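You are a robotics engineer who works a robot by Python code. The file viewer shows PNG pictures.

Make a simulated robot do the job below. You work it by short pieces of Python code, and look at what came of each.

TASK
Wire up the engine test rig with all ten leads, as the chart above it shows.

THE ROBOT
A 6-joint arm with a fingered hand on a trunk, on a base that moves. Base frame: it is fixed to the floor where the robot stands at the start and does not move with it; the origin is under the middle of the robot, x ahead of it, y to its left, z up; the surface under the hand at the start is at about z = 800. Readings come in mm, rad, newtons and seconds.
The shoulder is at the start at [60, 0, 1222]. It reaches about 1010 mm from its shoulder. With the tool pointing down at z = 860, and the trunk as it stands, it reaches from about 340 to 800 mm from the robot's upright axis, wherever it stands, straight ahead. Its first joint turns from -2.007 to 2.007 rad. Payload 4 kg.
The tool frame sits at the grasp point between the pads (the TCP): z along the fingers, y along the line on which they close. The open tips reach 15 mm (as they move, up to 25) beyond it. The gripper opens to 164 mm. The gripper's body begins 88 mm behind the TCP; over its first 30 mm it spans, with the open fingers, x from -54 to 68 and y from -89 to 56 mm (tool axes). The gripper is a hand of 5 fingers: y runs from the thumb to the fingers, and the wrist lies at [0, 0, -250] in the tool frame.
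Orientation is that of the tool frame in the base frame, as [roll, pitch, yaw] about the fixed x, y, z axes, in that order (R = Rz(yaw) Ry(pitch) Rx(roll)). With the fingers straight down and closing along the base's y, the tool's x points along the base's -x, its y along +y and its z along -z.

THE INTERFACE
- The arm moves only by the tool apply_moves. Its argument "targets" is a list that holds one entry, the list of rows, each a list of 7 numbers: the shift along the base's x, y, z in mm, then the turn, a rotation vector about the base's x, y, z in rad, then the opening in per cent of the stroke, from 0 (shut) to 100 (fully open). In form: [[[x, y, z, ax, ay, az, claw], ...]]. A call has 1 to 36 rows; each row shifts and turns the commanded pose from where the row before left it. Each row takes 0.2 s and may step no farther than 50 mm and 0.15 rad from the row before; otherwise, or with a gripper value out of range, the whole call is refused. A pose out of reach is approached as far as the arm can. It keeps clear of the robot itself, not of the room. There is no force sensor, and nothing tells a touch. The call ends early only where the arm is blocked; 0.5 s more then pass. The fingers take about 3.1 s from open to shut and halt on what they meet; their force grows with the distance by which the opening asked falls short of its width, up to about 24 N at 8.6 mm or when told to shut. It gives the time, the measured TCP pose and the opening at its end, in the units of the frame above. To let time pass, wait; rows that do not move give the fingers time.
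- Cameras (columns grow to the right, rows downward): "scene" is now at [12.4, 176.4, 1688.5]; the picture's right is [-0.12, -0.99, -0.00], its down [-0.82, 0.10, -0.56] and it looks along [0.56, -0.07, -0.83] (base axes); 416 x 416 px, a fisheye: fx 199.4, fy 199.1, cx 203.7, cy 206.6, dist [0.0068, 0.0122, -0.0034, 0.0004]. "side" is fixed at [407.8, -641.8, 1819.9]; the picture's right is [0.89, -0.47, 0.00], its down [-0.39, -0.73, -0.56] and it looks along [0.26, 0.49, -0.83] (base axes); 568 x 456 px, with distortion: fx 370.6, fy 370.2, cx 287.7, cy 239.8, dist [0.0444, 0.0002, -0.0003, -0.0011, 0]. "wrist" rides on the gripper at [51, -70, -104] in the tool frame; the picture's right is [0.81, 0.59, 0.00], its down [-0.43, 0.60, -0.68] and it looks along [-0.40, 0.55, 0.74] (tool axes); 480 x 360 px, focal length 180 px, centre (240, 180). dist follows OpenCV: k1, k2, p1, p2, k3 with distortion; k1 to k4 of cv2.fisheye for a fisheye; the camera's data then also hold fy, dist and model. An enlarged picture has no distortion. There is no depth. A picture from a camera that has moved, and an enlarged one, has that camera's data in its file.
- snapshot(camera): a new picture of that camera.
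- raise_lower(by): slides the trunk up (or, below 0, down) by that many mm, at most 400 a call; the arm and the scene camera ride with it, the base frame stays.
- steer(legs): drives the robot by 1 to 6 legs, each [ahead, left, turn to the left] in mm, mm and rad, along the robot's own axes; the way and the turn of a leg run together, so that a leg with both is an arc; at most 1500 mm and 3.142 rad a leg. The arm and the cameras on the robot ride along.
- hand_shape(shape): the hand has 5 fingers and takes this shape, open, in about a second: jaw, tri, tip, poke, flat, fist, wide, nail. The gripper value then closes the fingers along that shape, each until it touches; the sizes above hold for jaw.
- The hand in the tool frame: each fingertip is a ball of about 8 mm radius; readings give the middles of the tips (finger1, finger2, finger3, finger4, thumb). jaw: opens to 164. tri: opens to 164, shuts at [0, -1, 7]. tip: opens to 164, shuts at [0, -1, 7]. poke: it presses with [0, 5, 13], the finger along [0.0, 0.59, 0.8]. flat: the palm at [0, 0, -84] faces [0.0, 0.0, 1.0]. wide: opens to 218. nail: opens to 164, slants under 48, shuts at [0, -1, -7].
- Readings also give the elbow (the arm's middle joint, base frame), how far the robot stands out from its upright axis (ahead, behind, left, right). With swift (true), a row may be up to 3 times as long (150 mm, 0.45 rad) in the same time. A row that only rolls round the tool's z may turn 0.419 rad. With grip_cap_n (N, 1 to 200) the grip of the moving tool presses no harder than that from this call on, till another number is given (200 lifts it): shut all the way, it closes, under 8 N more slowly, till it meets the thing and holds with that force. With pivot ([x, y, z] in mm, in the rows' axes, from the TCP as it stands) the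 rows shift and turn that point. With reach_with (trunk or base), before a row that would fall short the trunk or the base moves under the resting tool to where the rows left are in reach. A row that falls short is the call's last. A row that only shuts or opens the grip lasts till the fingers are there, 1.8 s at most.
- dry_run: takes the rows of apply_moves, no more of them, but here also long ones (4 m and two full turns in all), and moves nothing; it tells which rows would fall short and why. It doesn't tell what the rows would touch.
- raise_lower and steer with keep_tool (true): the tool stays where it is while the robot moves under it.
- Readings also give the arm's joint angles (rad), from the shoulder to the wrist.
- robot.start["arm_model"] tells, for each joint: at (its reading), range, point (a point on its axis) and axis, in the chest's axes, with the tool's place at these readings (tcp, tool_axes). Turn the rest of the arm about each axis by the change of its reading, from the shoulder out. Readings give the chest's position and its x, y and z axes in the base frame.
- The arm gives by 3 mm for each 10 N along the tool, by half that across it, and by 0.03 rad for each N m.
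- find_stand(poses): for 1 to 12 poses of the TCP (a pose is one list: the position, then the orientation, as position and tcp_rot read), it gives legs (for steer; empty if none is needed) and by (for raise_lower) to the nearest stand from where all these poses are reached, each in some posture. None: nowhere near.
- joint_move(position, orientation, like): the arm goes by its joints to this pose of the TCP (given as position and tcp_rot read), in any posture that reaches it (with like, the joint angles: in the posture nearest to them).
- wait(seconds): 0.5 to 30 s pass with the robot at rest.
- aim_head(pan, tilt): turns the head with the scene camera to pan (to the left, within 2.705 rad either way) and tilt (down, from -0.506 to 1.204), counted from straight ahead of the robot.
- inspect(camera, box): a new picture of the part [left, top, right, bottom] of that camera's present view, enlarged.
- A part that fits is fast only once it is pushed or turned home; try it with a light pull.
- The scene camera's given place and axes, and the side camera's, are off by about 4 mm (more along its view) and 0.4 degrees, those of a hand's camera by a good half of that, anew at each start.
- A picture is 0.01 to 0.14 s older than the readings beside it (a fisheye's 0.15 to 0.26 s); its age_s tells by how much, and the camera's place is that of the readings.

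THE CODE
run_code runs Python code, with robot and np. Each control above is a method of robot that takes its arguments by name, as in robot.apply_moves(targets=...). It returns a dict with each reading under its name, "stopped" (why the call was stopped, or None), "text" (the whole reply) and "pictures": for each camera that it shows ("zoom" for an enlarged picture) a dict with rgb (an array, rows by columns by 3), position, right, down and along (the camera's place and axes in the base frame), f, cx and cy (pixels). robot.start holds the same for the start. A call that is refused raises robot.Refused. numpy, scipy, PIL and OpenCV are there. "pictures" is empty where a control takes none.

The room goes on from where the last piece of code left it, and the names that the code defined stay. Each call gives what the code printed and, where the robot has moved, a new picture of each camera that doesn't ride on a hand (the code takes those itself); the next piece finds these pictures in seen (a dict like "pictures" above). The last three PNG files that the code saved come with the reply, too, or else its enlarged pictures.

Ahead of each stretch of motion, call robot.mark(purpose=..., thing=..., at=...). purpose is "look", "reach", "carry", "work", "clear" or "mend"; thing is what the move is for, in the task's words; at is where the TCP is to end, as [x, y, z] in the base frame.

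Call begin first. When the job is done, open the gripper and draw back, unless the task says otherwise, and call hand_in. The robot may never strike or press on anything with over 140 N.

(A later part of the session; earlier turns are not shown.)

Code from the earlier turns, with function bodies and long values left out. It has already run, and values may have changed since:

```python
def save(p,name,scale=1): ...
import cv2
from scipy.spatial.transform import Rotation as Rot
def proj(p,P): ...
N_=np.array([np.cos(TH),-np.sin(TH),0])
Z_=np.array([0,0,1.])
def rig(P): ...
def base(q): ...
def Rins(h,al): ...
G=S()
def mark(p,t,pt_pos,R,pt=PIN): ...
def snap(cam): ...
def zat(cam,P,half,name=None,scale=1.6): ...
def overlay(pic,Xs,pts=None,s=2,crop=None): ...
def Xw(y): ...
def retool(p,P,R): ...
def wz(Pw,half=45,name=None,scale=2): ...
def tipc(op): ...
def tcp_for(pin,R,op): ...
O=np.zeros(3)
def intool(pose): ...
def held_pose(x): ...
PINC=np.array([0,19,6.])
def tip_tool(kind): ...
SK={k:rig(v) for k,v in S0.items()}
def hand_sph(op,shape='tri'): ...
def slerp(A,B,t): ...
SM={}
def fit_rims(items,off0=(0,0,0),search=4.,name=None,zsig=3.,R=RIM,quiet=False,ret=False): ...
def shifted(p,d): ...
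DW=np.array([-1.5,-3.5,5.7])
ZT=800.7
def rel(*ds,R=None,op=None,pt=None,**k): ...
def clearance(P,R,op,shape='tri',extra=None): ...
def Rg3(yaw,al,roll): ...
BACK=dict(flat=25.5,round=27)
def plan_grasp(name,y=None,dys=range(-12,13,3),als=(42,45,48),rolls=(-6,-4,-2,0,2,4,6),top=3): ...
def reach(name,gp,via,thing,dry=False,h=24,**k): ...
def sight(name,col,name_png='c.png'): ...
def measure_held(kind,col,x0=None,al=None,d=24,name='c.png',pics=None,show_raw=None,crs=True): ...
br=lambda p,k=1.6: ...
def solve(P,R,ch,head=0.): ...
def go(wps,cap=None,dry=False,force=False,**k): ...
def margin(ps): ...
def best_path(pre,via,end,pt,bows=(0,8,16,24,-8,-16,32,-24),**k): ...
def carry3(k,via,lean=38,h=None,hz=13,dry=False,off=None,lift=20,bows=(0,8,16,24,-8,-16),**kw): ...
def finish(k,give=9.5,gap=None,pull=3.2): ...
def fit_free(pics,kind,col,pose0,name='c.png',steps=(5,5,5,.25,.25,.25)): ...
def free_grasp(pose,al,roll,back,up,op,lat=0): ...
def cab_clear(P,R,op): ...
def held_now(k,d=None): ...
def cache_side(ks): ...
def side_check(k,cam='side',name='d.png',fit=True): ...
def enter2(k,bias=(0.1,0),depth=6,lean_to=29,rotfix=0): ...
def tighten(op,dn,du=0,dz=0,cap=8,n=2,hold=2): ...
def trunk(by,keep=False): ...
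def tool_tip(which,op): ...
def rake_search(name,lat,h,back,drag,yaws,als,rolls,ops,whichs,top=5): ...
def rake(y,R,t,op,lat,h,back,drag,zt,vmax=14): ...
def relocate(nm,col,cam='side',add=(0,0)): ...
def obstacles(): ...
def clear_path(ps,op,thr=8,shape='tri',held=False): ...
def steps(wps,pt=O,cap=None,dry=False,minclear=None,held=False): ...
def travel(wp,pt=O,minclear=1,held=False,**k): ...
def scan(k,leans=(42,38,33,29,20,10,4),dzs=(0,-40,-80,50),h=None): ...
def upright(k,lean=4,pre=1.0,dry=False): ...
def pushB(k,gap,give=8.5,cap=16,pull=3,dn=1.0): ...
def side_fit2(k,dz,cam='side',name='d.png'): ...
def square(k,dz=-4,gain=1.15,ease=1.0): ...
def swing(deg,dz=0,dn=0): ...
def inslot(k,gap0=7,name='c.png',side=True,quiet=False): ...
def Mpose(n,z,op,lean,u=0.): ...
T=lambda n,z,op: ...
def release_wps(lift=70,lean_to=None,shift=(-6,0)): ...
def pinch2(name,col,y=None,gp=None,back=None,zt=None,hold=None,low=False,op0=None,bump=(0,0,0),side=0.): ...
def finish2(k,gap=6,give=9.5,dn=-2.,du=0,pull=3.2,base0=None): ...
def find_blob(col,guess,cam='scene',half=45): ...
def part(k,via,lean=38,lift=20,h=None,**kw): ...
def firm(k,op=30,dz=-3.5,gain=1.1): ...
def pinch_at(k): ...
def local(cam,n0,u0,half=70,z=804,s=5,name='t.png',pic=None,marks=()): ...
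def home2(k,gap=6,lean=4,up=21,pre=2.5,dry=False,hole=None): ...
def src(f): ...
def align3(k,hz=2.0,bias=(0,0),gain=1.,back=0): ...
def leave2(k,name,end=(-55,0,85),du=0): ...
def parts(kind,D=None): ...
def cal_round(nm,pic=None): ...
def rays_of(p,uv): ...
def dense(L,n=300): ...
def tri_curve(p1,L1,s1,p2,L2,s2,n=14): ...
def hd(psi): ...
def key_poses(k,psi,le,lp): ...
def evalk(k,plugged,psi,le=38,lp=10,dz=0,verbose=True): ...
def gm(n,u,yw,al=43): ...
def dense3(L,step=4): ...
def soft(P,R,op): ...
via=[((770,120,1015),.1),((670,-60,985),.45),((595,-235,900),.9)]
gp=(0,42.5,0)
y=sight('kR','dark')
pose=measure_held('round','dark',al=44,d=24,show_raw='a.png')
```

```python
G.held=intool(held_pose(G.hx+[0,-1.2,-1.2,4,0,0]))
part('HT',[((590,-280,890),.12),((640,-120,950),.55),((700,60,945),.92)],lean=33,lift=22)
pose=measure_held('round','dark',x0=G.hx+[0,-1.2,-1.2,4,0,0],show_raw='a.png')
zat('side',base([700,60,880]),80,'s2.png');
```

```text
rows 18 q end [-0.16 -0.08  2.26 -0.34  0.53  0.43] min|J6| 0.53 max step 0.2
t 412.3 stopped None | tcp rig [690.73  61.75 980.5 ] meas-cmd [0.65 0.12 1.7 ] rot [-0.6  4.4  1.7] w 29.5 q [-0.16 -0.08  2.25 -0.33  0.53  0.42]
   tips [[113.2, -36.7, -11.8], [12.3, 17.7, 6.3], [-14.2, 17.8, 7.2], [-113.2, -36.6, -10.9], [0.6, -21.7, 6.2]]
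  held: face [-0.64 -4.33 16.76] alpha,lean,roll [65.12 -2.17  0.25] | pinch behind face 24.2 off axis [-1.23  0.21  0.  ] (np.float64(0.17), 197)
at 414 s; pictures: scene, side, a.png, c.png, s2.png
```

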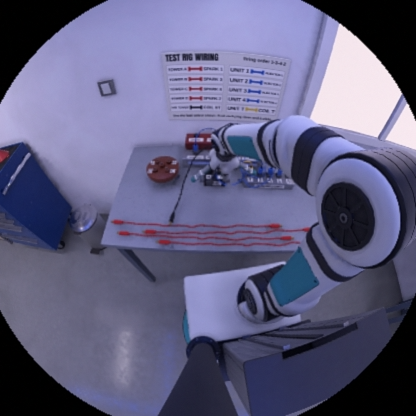

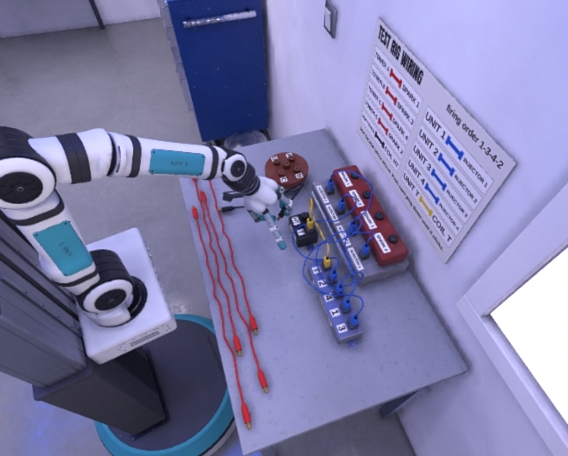

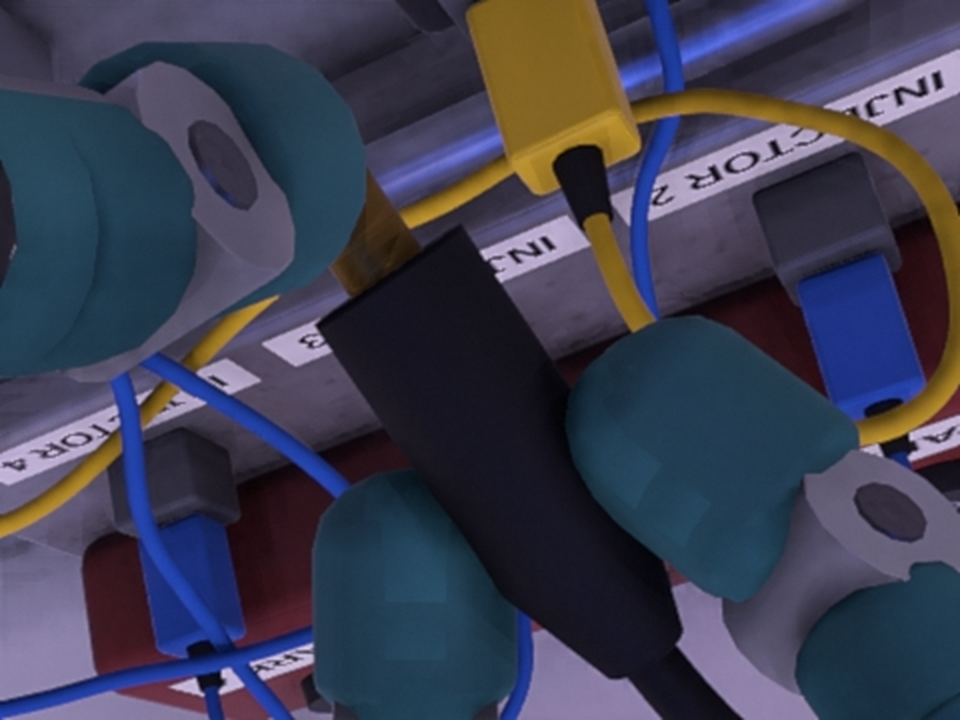

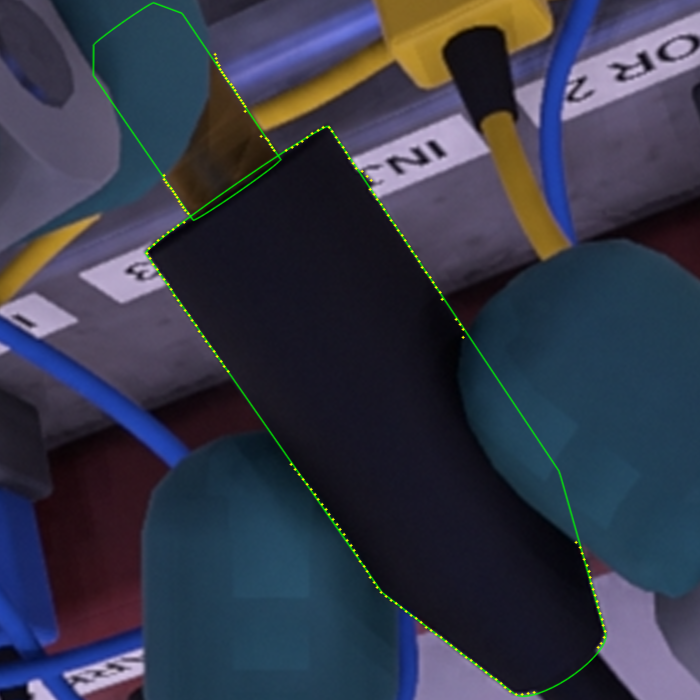

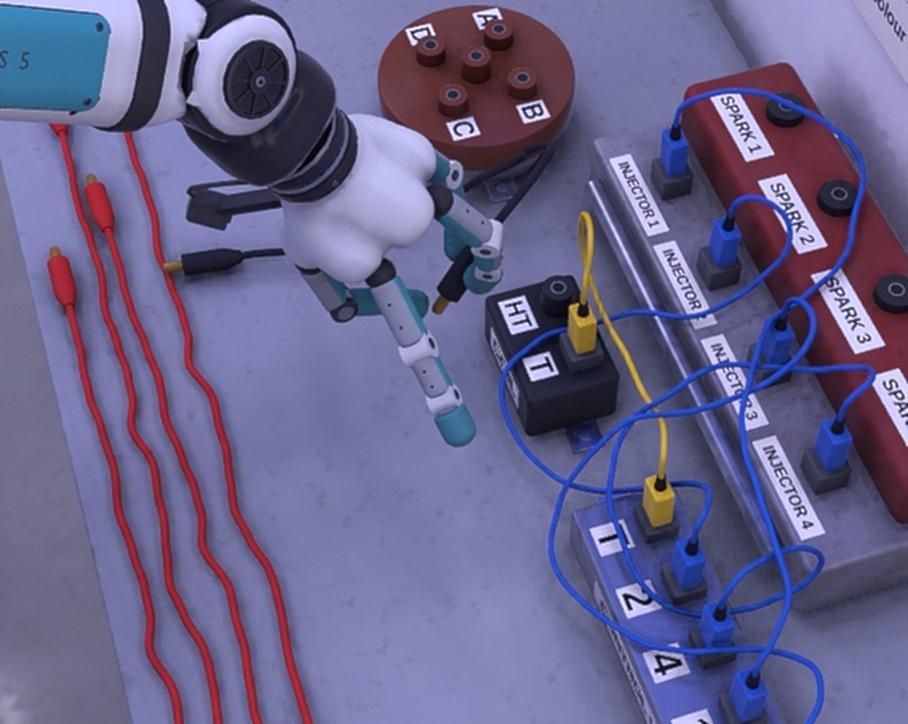

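```python
zat('scene',base([700,200,850]),50,'a.png',2.0); w=retool(snap('wrist'),G.cP,G.R); save(br(w,1.3),'b.png',2.0); zat('side',base([700,230,850]),55,'s2.png',1.8)
print(rig(pose[0]),rig(pose[1][:,2]))
```

```text
[694.22  60.01 962.05] [-0.59 -0.17 -0.79]
at 419 s; pictures: a.png, b.png, s2.png
```

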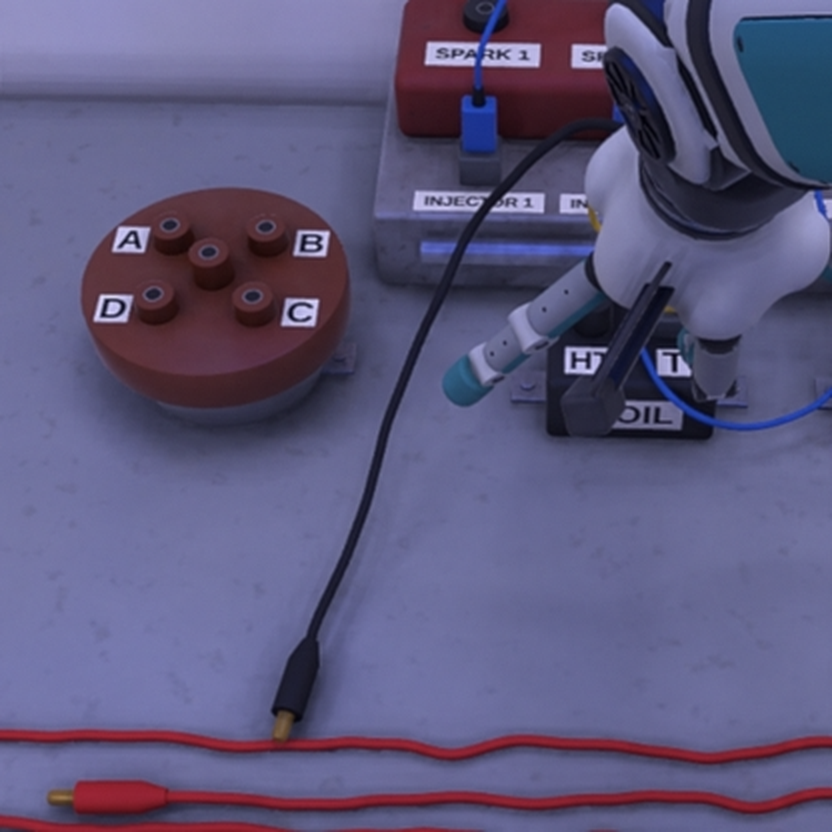

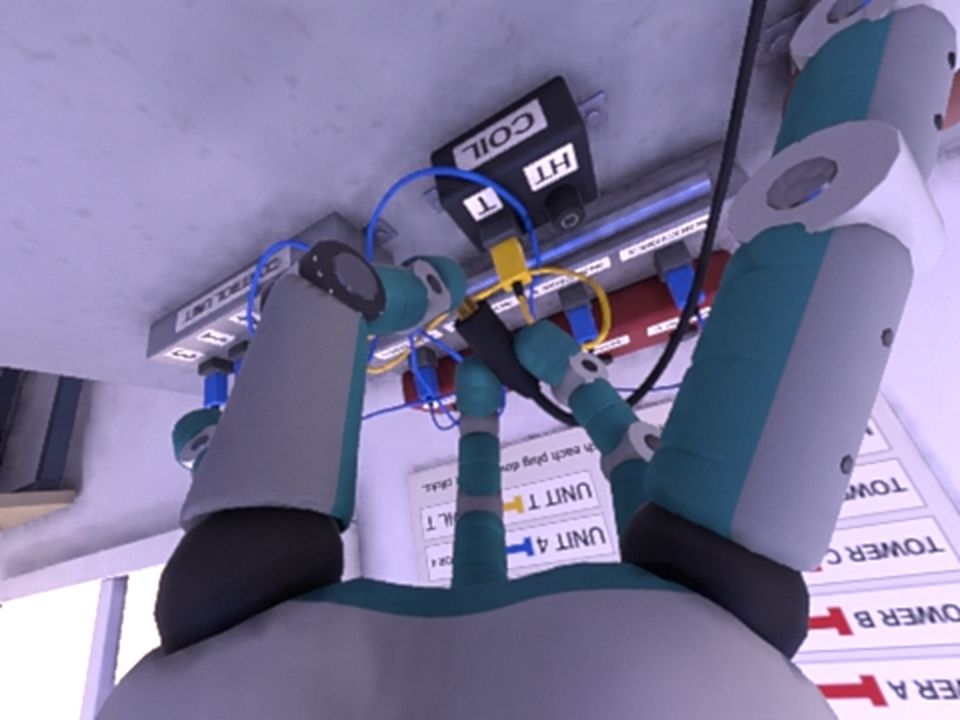

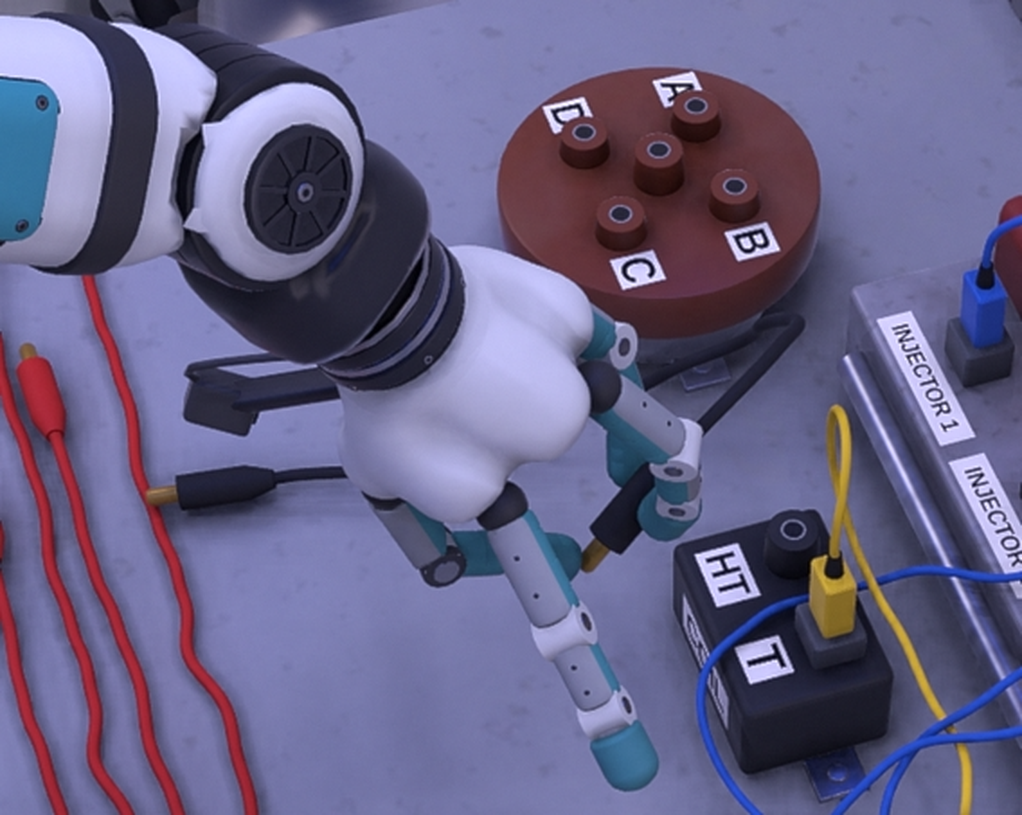

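```python
pose=measure_held('round','dark',x0=G.hx)
ps=carry3('HT',[((755,95,935),.6)],lean=38,off=(-3,-4.5,7),hz=15,lift=0,bows=(0,),dry=True)
print([soft(P,R,29) for P,R in ps])
```

```text
held: face [-1.94 -6.37 11.93] alpha,lean,roll [78.37 -5.26 -0.02] | pinch behind face 24.7 off axis [-1.27 -0.21  0.  ] (np.float64(0.14), 152)
  bow 0 margin 0.28 min|J6| 0.26 step 0.23
  rows 6 q end [-0.2   0.29  2.08 -1.    0.26  1.27] min|J6| 0.26 max step 0.23
[{}, {}, {}, {'f3-yl': -7, 'f2-yl': 6}, {'f3-yl': 1, 'f2-yl': 5}, {'f3-yl': -1, 'f2-yl': 6}]
at 423 s; pictures: c.png
```

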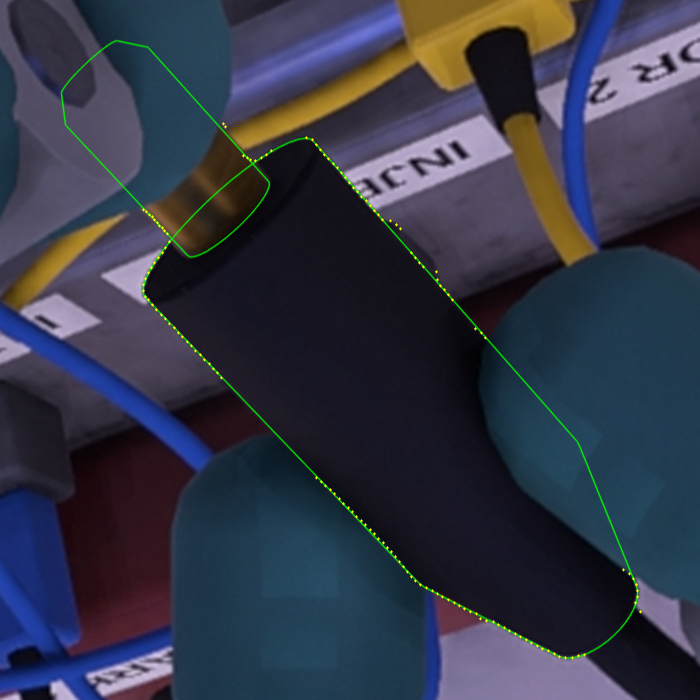

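```python
R=Rg3(np.radians(-100),43.5,0); pin=base([603,-35,ZT+7.6]); op=G.open; G.target=None
pc=tipc(op)
wp=best_path([],[(base([660,25,950]),.35),(base([615,-25,880]),.9)],[(pin+[0,0,22],R,op),(pin+[0,0,1.5],R,op)],pc,bows=(0,8,16,-8))
ps=go(wp,pt=pc,dry=True); m=clear_path(ps,op); print(m)
if not G.problem and m>-2:
    mark('mend',G.thing,tcp_for(pin,R,op),R,O); go(wp,pt=pc)
    pose=measure_held('round','dark',al=45,d=24,show_raw='a.png'); print(rig(pose[0]),rig(pose[1][:,2]))
    zat('scene',base([650,130,820]),60,'s2.png',1.8);
```

```text
bow 0 margin 0.18 min|J6| 0.56 step 0.11
  rows 17 q end [-0.26  0.52  2.09 -0.71  1.17 -0.48] min|J6| 0.56 max step 0.11
  near: {'f3-table': (0.5, 16), 'f2-table': (0.5, 16)}
99
  rows 17 q end [-0.26  0.52  2.09 -0.71  1.17 -0.48] min|J6| 0.56 max step 0.11
t 426.7 stopped None | tcp rig [603.23 -42.38 828.2 ] meas-cmd [ 1.5  -0.18  0.52] rot [-5.4  4.   1.6] w 28.7 q [-0.26  0.52  2.08 -0.71  1.18 -0.48]
   tips [[113.2, -36.7, -11.8], [11.4, 14.0, 4.4], [-15.4, 18.7, 8.4], [-113.2, -36.6, -10.9], [0.6, -21.7, 6.2]]
  held: face [-5.2  -4.43 19.21] alpha,lean,roll [58.35 -8.47 -0.1 ] | pinch behind face 24.6 off axis [-0.43  0.   -0.  ] (np.float64(0.08), 172)
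[603.89 -59.88 817.75] [-0.02 -0.97  0.26]
at 429 s; pictures: scene, side, a.png, c.png, s2.png
```

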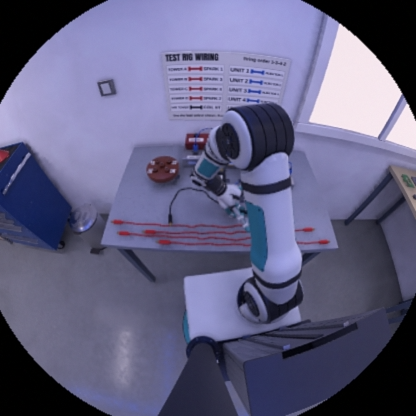

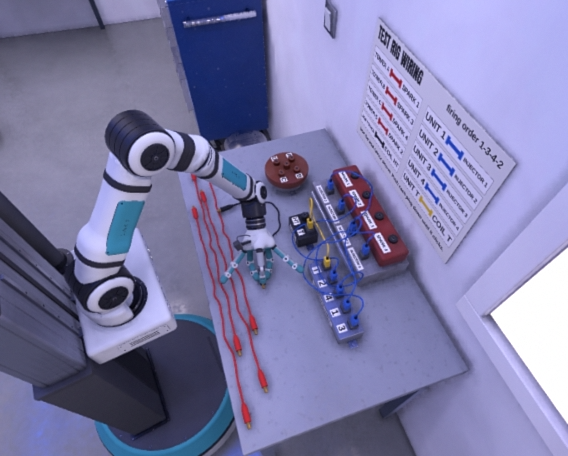

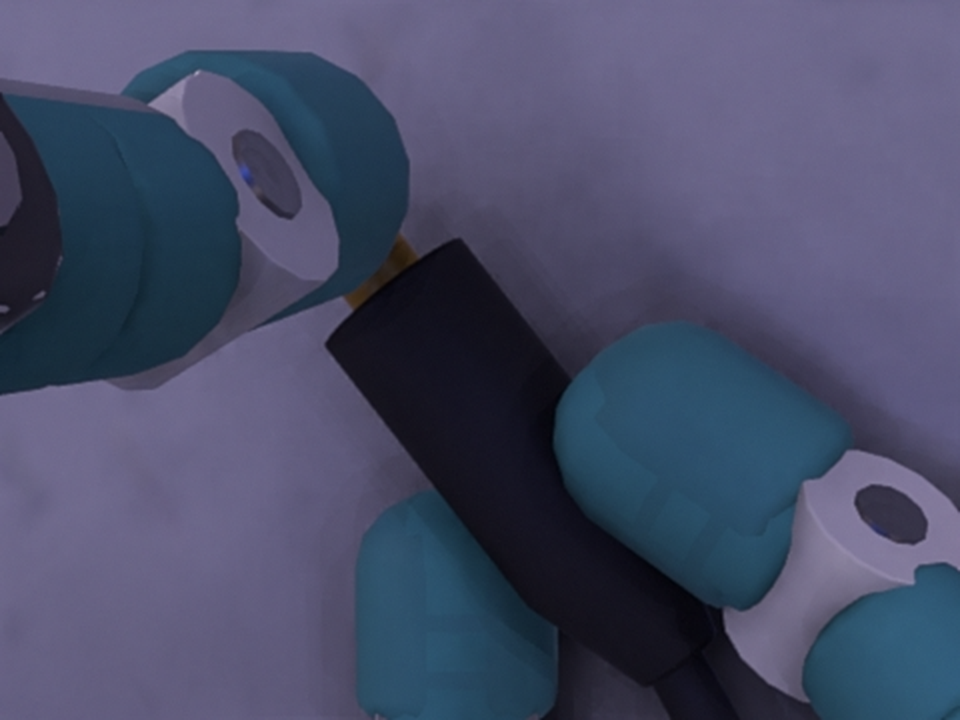

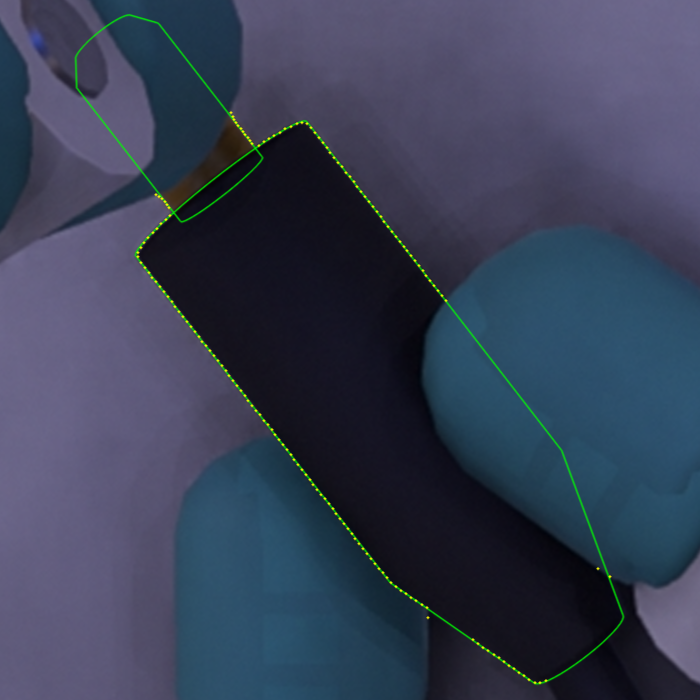

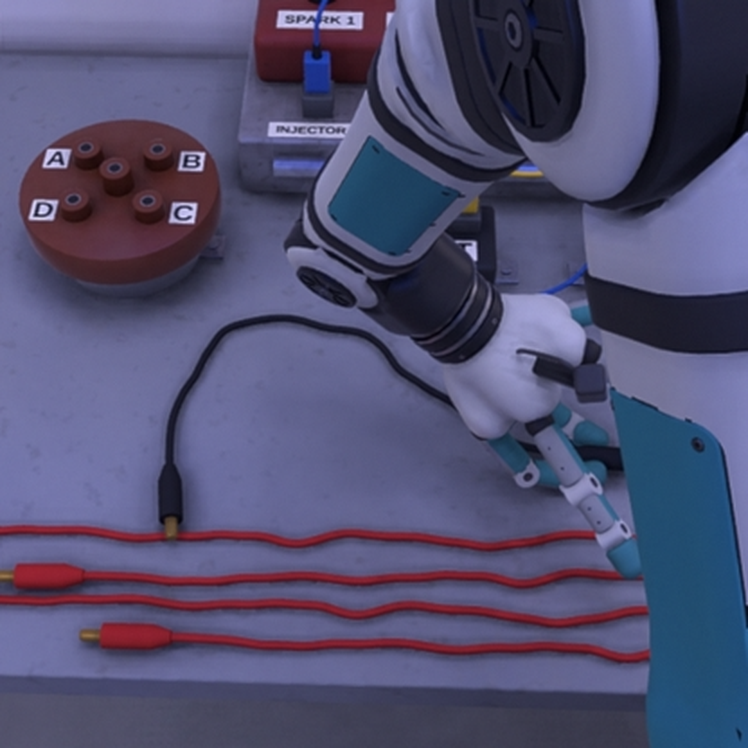

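```python
R1=Rg3(np.radians(-93),43,0); pin=G.cP+G.cR@tipc(G.open); pin[2]=ZT+6.6; Rm=slerp(G.cR,R1,.6)
wp=[(tcp_for(pin+[0,0,.8],Rm,G.open),Rm,G.open),(tcp_for(pin,R1,G.open),R1,G.open),(tcp_for(pin,R1,23),R1,23),(tcp_for(pin,R1,19),R1,17)]+[(tcp_for(pin+[0,0,.3*i],R1,19),R1,17) for i in (1,2,3)]
steps(wp,pt=O)
pose=measure_held('round','dark',al=45,d=23,show_raw='a.png'); print(rig(pose[0]),rig(pose[1][:,2]))
```

```text
t 430.9 stopped None | tcp rig [604.03 -39.72 823.7 ] meas-cmd [ 1.27 -0.19  0.37] rot [-1.8  9.1  1.4] w 23.0 q [-0.3   0.51  2.13 -0.79  1.13 -0.49]
   tips [[93.6, -29.9, 3.1], [12.6, 8.0, 2.7], [-14.5, 5.9, 4.0], [-98.2, -32.7, 0.9], [0.2, -4.1, -1.9]]
  held: face [ 1.89 -7.95 22.83] alpha,lean,roll [41.78  4.36 -0.12] | pinch behind face 24.6 off axis [-0.97 -1.87  0.  ] (np.float64(0.23), 190)
[599.66 -61.54 813.64] [-0.13 -0.99 -0.02]
at 431 s; pictures: scene, side, a.png, c.png
```

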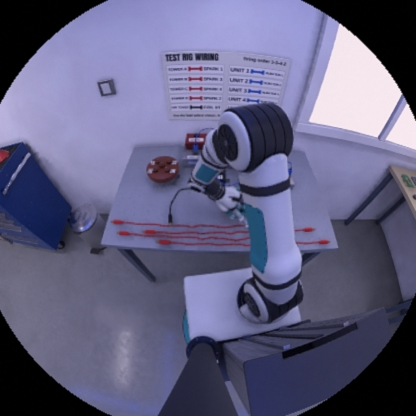

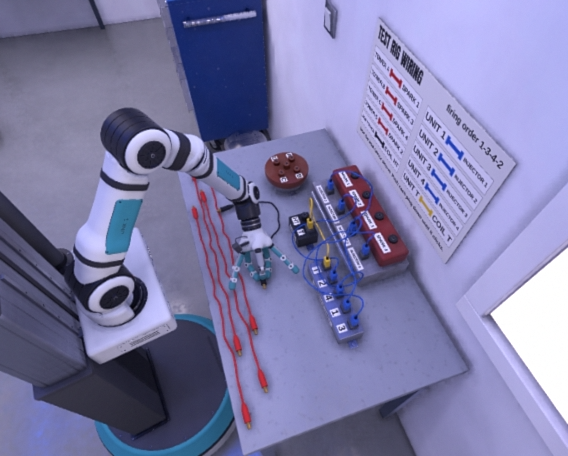

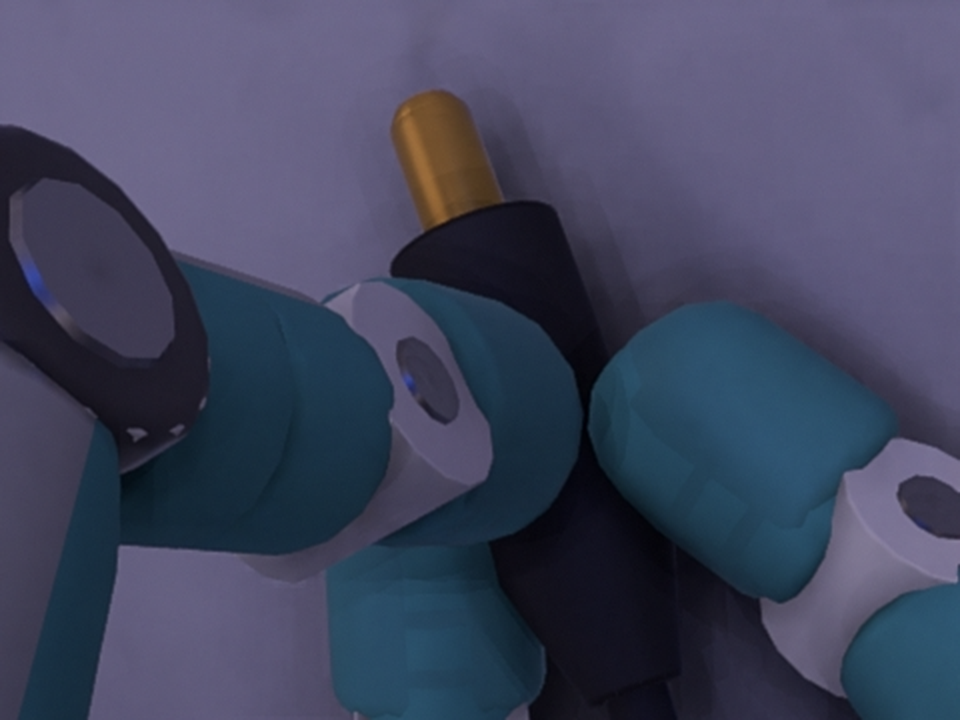

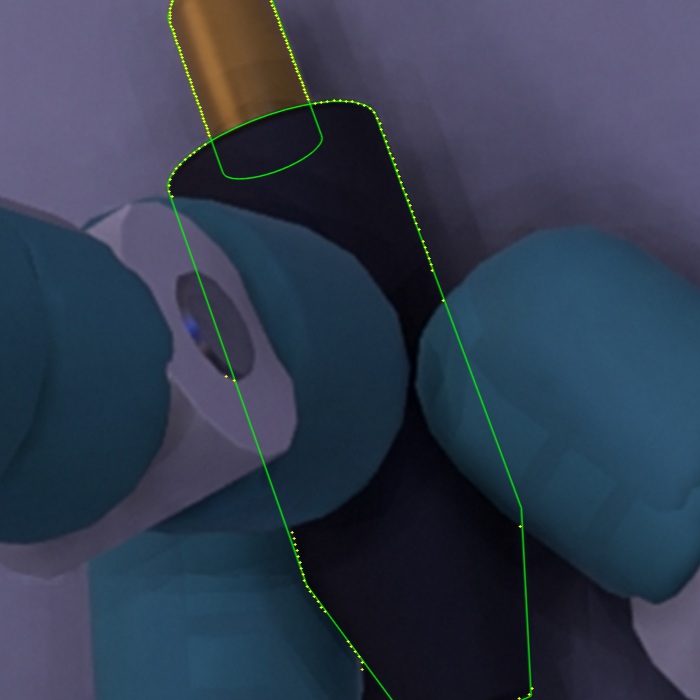

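```python
mark('carry',G.thing,base(SK['HT']),Rins(-N_,38),tip_tool('round'))
rel([0,0,1],[0,0,4],pt=PINC,vmax=.8,ease=False)
pose=measure_held('round','dark',x0=G.hx,show_raw='a.png'); print(rig(pose[0]),rig(pose[1][:,2]))
print([((G.cP+G.R@t-pose[0])@pose[1]).round(1) for t in G.tips[[1,2,4]]])
```

```text
t 432.8 stopped None | tcp rig [604.24 -40.4  827.7 ] meas-cmd [ 1.47 -0.87 -0.63] rot [-1.9  7.1  1.4] w 22.3 q [-0.3   0.5   2.14 -0.78  1.14 -0.5 ]
   tips [[90.3, -29.6, 4.5], [13.2, 8.4, 3.9], [-14.7, 8.0, 3.9], [-96.9, -31.1, 1.2], [0.2, -5.6, -0.8]]
  held: face [ 2.   -8.28 22.11] alpha,lean,roll [44.74  4.79 -0.01] | pinch behind face 24.7 off axis [-0.69 -1.11  0.  ] (np.float64(0.2), 202)
[599.59 -61.23 819.37] [-0.13 -0.99  0.03]
[array([ 13.2,  -1. , -23.7]), array([-14.6,  -1.3, -25.7]), array([ -0.3, -14.2, -18.2])]
at 433 s; pictures: scene, side, a.png, c.png
```

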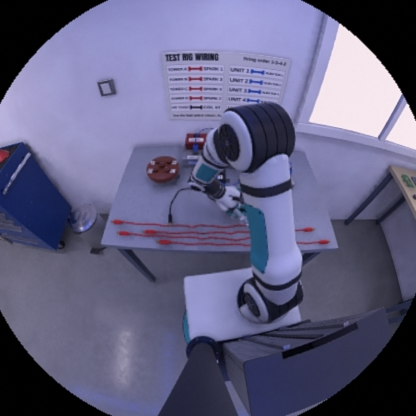

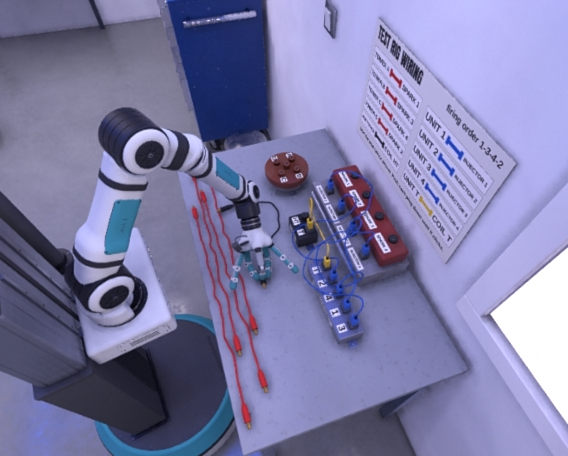

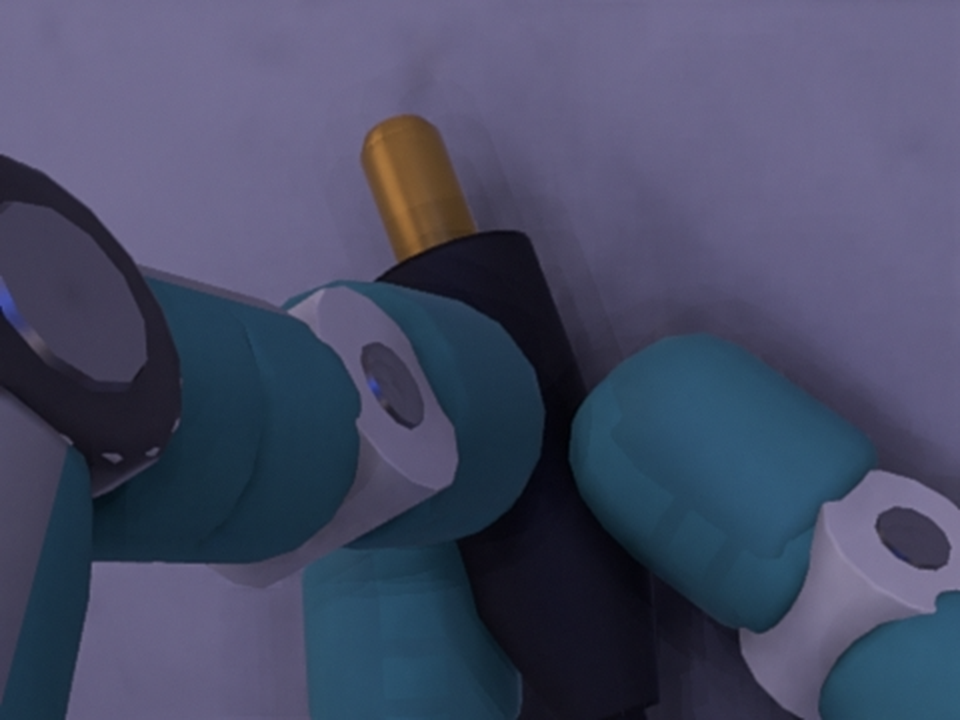

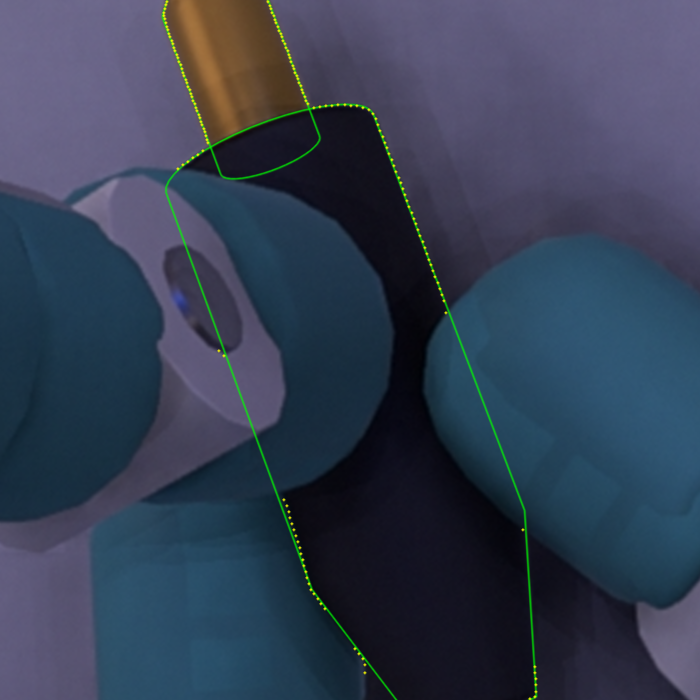

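```python
def Rup(psi,back=0,a=None):
    """hand turn that stands the held plug upright (top leaning back by 'back' degrees) with the thumb toward heading psi"""
    a=G.held[1][:,2] if a is None else a; h=hd(psi); R=Rins(h,np.degrees(np.arctan2(-a[1],a[2]))-back); want=-np.cos(np.radians(back))*Z_+np.sin(np.radians(back))*h
    w=np.cross(R@a,want); return Rot.from_rotvec(w/max(np.linalg.norm(w),1e-9)*np.arcsin(np.linalg.norm(w))).as_matrix()@R
_hs0=hand_sph
def hand_sph(op,shape='tri'):
    if op>=22 or G.__dict__.get('penmode'): return _hs0(op,shape)
    out=[]
    for nm,ang,pts in [('f1',-18,[(42,-93),(71,-46),(82,-17),(97,3)]),('f4',198,[(42,-93),(72,-46),(84,-18),(100,2)]),('f2',None,[(24.7,34,-93),(33,41,-40),(23,23,-11),(13.5,8.2,3.5)]),('f3',None,[(-24.7,34,-93),(-33,41,-40),(-23,23,-11),(-14.2,8,3.5)]),('th',-90,[(42,-93),(52,-39),(27,-14),(5.5,-1)])]:
        if ang is not None: e=np.array([np.cos(np.radians(ang)),np.sin(np.radians(ang)),0]); pts=[p[0]*e+p[1]*Z_ for p in pts]
        pts=np.array(pts,float)
        for i in range(3):
            for t in np.linspace(0,1,7 if i==0 else 5)[(1 if i else 0):]: out.append((nm,pts[i]*(1-t)+pts[i+1]*t,10.5 if i==0 else 9.3 if (i==1 or t<1) else 8))
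    n0,c0,r0=_hs0(op,shape); out+=[(a,b,c) for a,b,c in zip(n0,c0,r0) if a in('palm','cam','neck','wrist')]
    return [o[0] for o in out],np.array([o[1] for o in out]),np.array([o[2] for o in out])
def evals(k,plugged,psi,dz=0,back=0,held=None,verbose=True,off=(-3.5,-5,7.5)):
    held=G.held if held is None else held; keep=dict(G.plugged); G.plugged={**keep,**{j:'x' for j in plugged}}; G.plugged.pop(k,None); c={}; mm=9; R=Rup(psi,back,held[1][:,2]); sf={}
    for gap in (18,-2):
        P=base(SK[k]+[0,0,gap])-R@held[0]
        for kk,d in clearance(P,R,17).items(): c[kk]=min(c.get(kk,99),d)
        m,q=solve(P,R,G.chest+[0,0,dz]); mm=min(mm,m); sf.update(soft(P,R,17))
    G.plugged=keep; cs=sorted(c.items(),key=lambda a:a[1])
    if verbose: print(k,plugged,'psi',psi,['%s-%s %.0f'%(*a,b) for a,b in cs[:4] if b<7],'margin %.2f'%mm,q[4:7].round(2),sf)
    return cs[0][1],mm,q
for psi in (-35,-25,-15,-5,35,45): evals('HT','',psi)
B=zat('side',base([604,-40,840]),30); pts=hand_sph(17); im=br(B,1.2).copy()
for c_,r_ in zip(pts[1],pts[2]):
    X=G.cP+G.R@c_; Bs=shifted(B,DW); u_=proj(Bs,X); rr=r_*Bs['f']/((X-Bs['position'])@np.array(Bs['along'])); cv2.circle(im,(int(u_[0]),int(u_[1])),int(rr),(255,255,0),1)
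save(im,'a.png',1.8)
```

```text
HT  psi -35 [] margin 0.55 [-1.11  0.85  1.97] {'f2-yl': 3}
HT  psi -25 [] margin 0.56 [-1.25  0.71  1.95] {'f2-yl': 5}
HT  psi -15 [] margin 0.48 [-1.41  0.57  1.95] {}
HT  psi -5 [] margin 0.41 [-1.63  0.42  1.98] {'f3-yl': 6}
HT  psi 35 [] margin 0.36 [ 1.95  0.29 -2.36] {'f4-yl': -5, 'f3-yl': -12}
HT  psi 45 [] margin 0.41 [ 1.63  0.42 -2.22] {'f3-yl': -9, 'f4-yl': -6}
at 433 s; pictures: a.png
```

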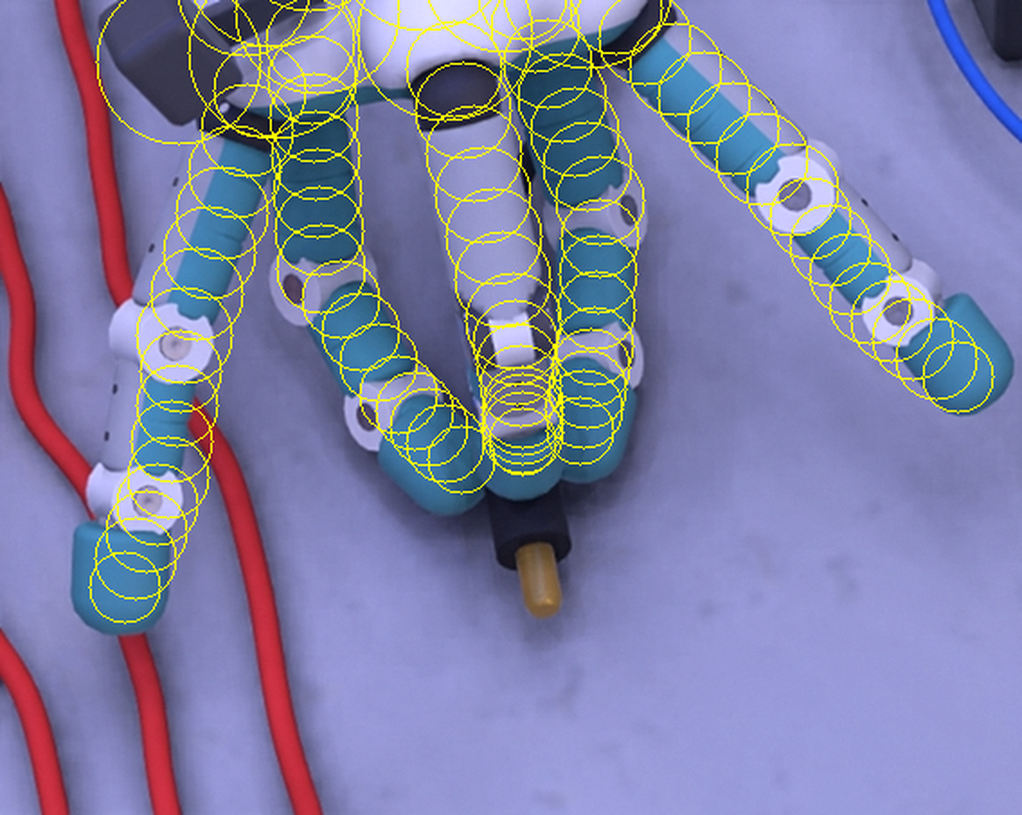

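```python
def carry4(k,via,psi,hz=13,dry=False,off=None,lift=20,bows=(0,8,16,24,-8,-16),back=0,**kw):
    kd=G.kind; tt=tip_tool(kd); Ri=Rup(psi,back); off=np.array(DW if off is None else off,float); G.off=off.copy(); G.h=hd(psi); G.psi=psi
    t0=G.cP+G.cR@tt; tg=base(SM[k]+off+[0,0,hz]); op=G.open; G.target=None
    pre=[(t0+[0,0,lift],slerp(G.cR,Ri,.02),op)] if lift else []
    wp=best_path(pre,[(base(p),s) for p,s in via],[(tg+[0,0,7],Ri,op),(tg,Ri,op)],tt,bows=bows,**kw)
    ps=go(wp,pt=tt,dry=True,**kw); m=clear_path(ps[1:],op,held=True); sf=[(i,soft(P,R,op)) for i,(P,R) in enumerate(ps)]; print('  soft',[s for s in sf if s[1]])
    if dry or G.problem or m<0: print('  not run'); return ps
    mark('carry',G.thing,base(SM[k]+off),Ri,tt); go(wp,pt=tt,**kw)
G.held=intool(held_pose(G.hx+[-1,0,0,1,-2.5,0]))
ps=carry4('HT',[((625,-45,885),.15),((695,40,930),.7),((765,98,912),.97)],-15,hz=14,off=(-3,-4.5,7),lift=18)
if ps is None:
    pose=measure_held('round','dark',x0=G.hx,show_raw='a.png'); zat('side',base(SM['HT']+[0,0,25]),30,'s2.png'); zat('scene',base(SM['HT']+[-60,60,0]),55,'s.png')
```

```text
bow 16 margin 0.23 min|J6| 0.55 step 0.20
  rows 22 q end [-0.34  0.29  2.11 -1.38  0.55  1.91] min|J6| 0.55 max step 0.2
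  soft []
  rows 22 q end [-0.34  0.29  2.11 -1.38  0.55  1.91] min|J6| 0.55 max step 0.2
t 437.7 stopped None | tcp rig [782.58 109.46 920.8 ] meas-cmd [ 1.83 -1.5   0.52] rot [-1.2  7.2  9.4] w 22.6 q [-0.34  0.29  2.11 -1.38  0.54  1.89]
   tips [[90.3, -29.6, 4.5], [15.0, 7.4, 4.4], [-12.7, 6.7, 2.1], [-96.9, -31.1, 1.2], [0.2, -5.6, -0.8]]
  held: face [ 0.83 -8.64 22.24] alpha,lean,roll [43.32  0.9   0.02] | pinch behind face 24.6 off axis [ 0.71 -1.61  0.  ] (np.float64(0.16), 224)
at 438 s; pictures: scene, side, c.png, s2.png, s.png
```

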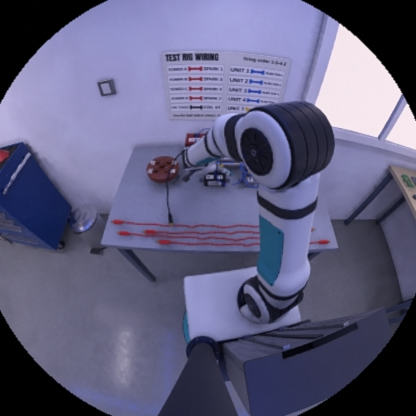

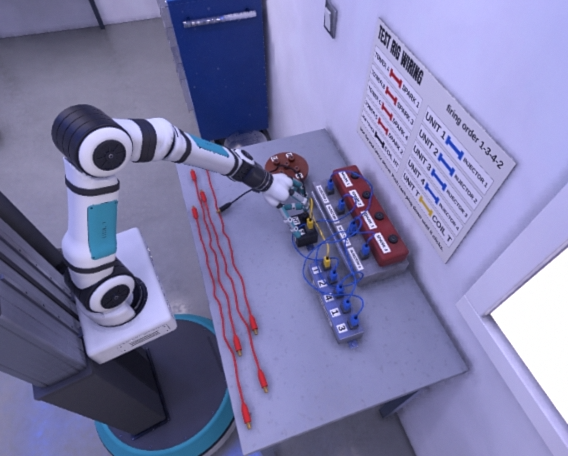

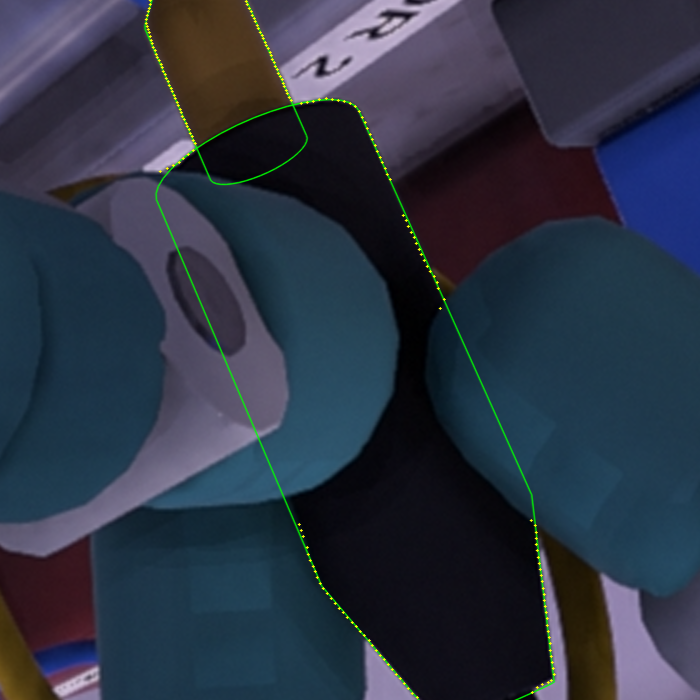

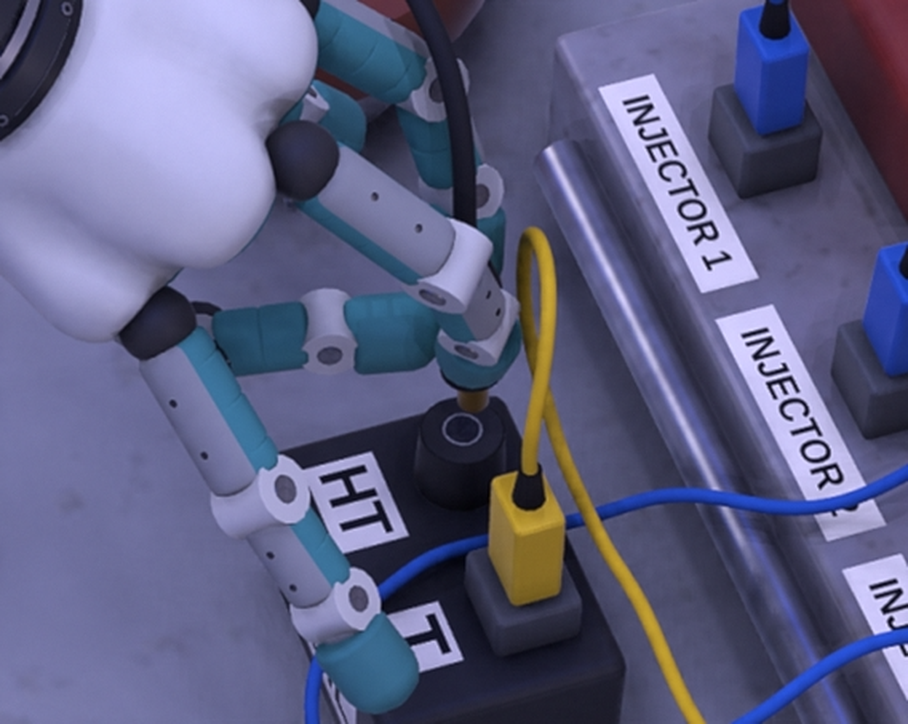

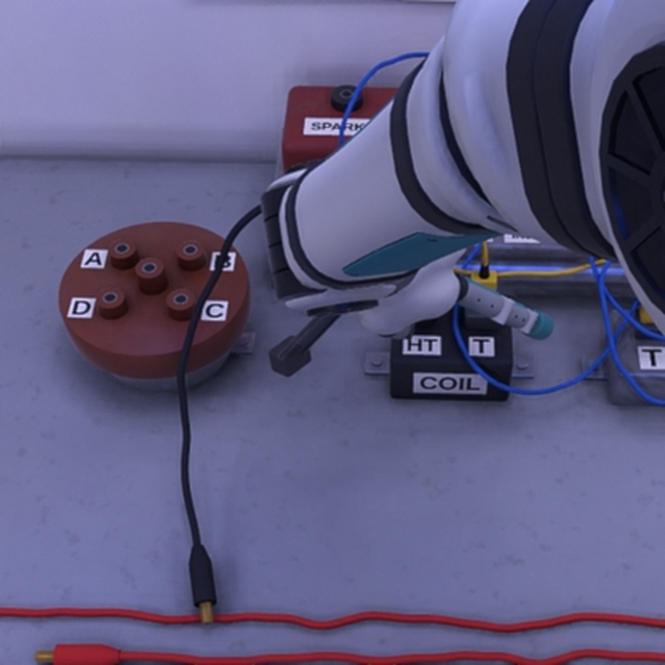

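```python
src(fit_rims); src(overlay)
if 'rim_obs' in globals(): src(rim_obs)
A=wz(base(SM['HT']+G.off+[0,0,12]),42); save(br(A,1.4),'a.png',1.8)
```

```text
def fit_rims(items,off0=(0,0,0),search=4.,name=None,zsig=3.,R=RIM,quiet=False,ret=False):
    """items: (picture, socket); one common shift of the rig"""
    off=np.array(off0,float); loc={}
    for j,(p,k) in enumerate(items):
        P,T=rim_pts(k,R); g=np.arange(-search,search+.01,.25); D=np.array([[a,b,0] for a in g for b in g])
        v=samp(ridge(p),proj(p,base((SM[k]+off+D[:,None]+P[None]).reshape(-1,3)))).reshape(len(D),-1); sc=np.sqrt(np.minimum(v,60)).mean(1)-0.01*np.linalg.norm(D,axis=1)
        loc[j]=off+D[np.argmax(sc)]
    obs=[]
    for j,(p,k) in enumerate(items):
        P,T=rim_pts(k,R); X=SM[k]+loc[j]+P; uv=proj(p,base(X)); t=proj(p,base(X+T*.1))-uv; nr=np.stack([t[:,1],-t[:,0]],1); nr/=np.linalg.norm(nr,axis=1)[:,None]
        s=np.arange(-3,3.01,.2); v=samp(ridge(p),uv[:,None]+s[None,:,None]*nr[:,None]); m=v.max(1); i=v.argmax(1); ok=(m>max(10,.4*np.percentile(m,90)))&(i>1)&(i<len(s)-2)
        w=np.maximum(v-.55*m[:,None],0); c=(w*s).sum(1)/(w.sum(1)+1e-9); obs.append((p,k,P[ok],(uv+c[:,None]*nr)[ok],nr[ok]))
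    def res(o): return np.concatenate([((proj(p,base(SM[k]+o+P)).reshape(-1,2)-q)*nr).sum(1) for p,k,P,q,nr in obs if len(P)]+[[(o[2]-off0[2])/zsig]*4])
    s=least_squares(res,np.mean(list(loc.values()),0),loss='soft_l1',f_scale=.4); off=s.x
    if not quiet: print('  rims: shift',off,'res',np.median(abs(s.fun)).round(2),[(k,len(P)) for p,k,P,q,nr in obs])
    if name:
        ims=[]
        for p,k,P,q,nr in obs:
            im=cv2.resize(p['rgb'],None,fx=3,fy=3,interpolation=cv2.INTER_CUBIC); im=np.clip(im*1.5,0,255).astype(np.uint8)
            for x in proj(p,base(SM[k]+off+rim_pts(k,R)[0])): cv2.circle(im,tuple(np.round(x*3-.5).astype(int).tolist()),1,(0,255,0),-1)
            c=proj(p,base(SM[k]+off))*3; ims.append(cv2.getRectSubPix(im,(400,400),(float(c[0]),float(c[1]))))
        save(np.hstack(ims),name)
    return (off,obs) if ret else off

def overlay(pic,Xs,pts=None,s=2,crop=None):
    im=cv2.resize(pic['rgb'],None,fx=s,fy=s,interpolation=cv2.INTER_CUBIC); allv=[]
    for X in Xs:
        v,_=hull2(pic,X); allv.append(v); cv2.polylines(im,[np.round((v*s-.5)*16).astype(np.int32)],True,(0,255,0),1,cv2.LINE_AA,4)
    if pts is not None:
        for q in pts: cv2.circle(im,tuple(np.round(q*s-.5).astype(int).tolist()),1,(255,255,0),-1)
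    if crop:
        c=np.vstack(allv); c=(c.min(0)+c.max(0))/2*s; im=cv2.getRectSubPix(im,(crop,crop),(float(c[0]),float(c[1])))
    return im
at 438 s; pictures: a.png
```

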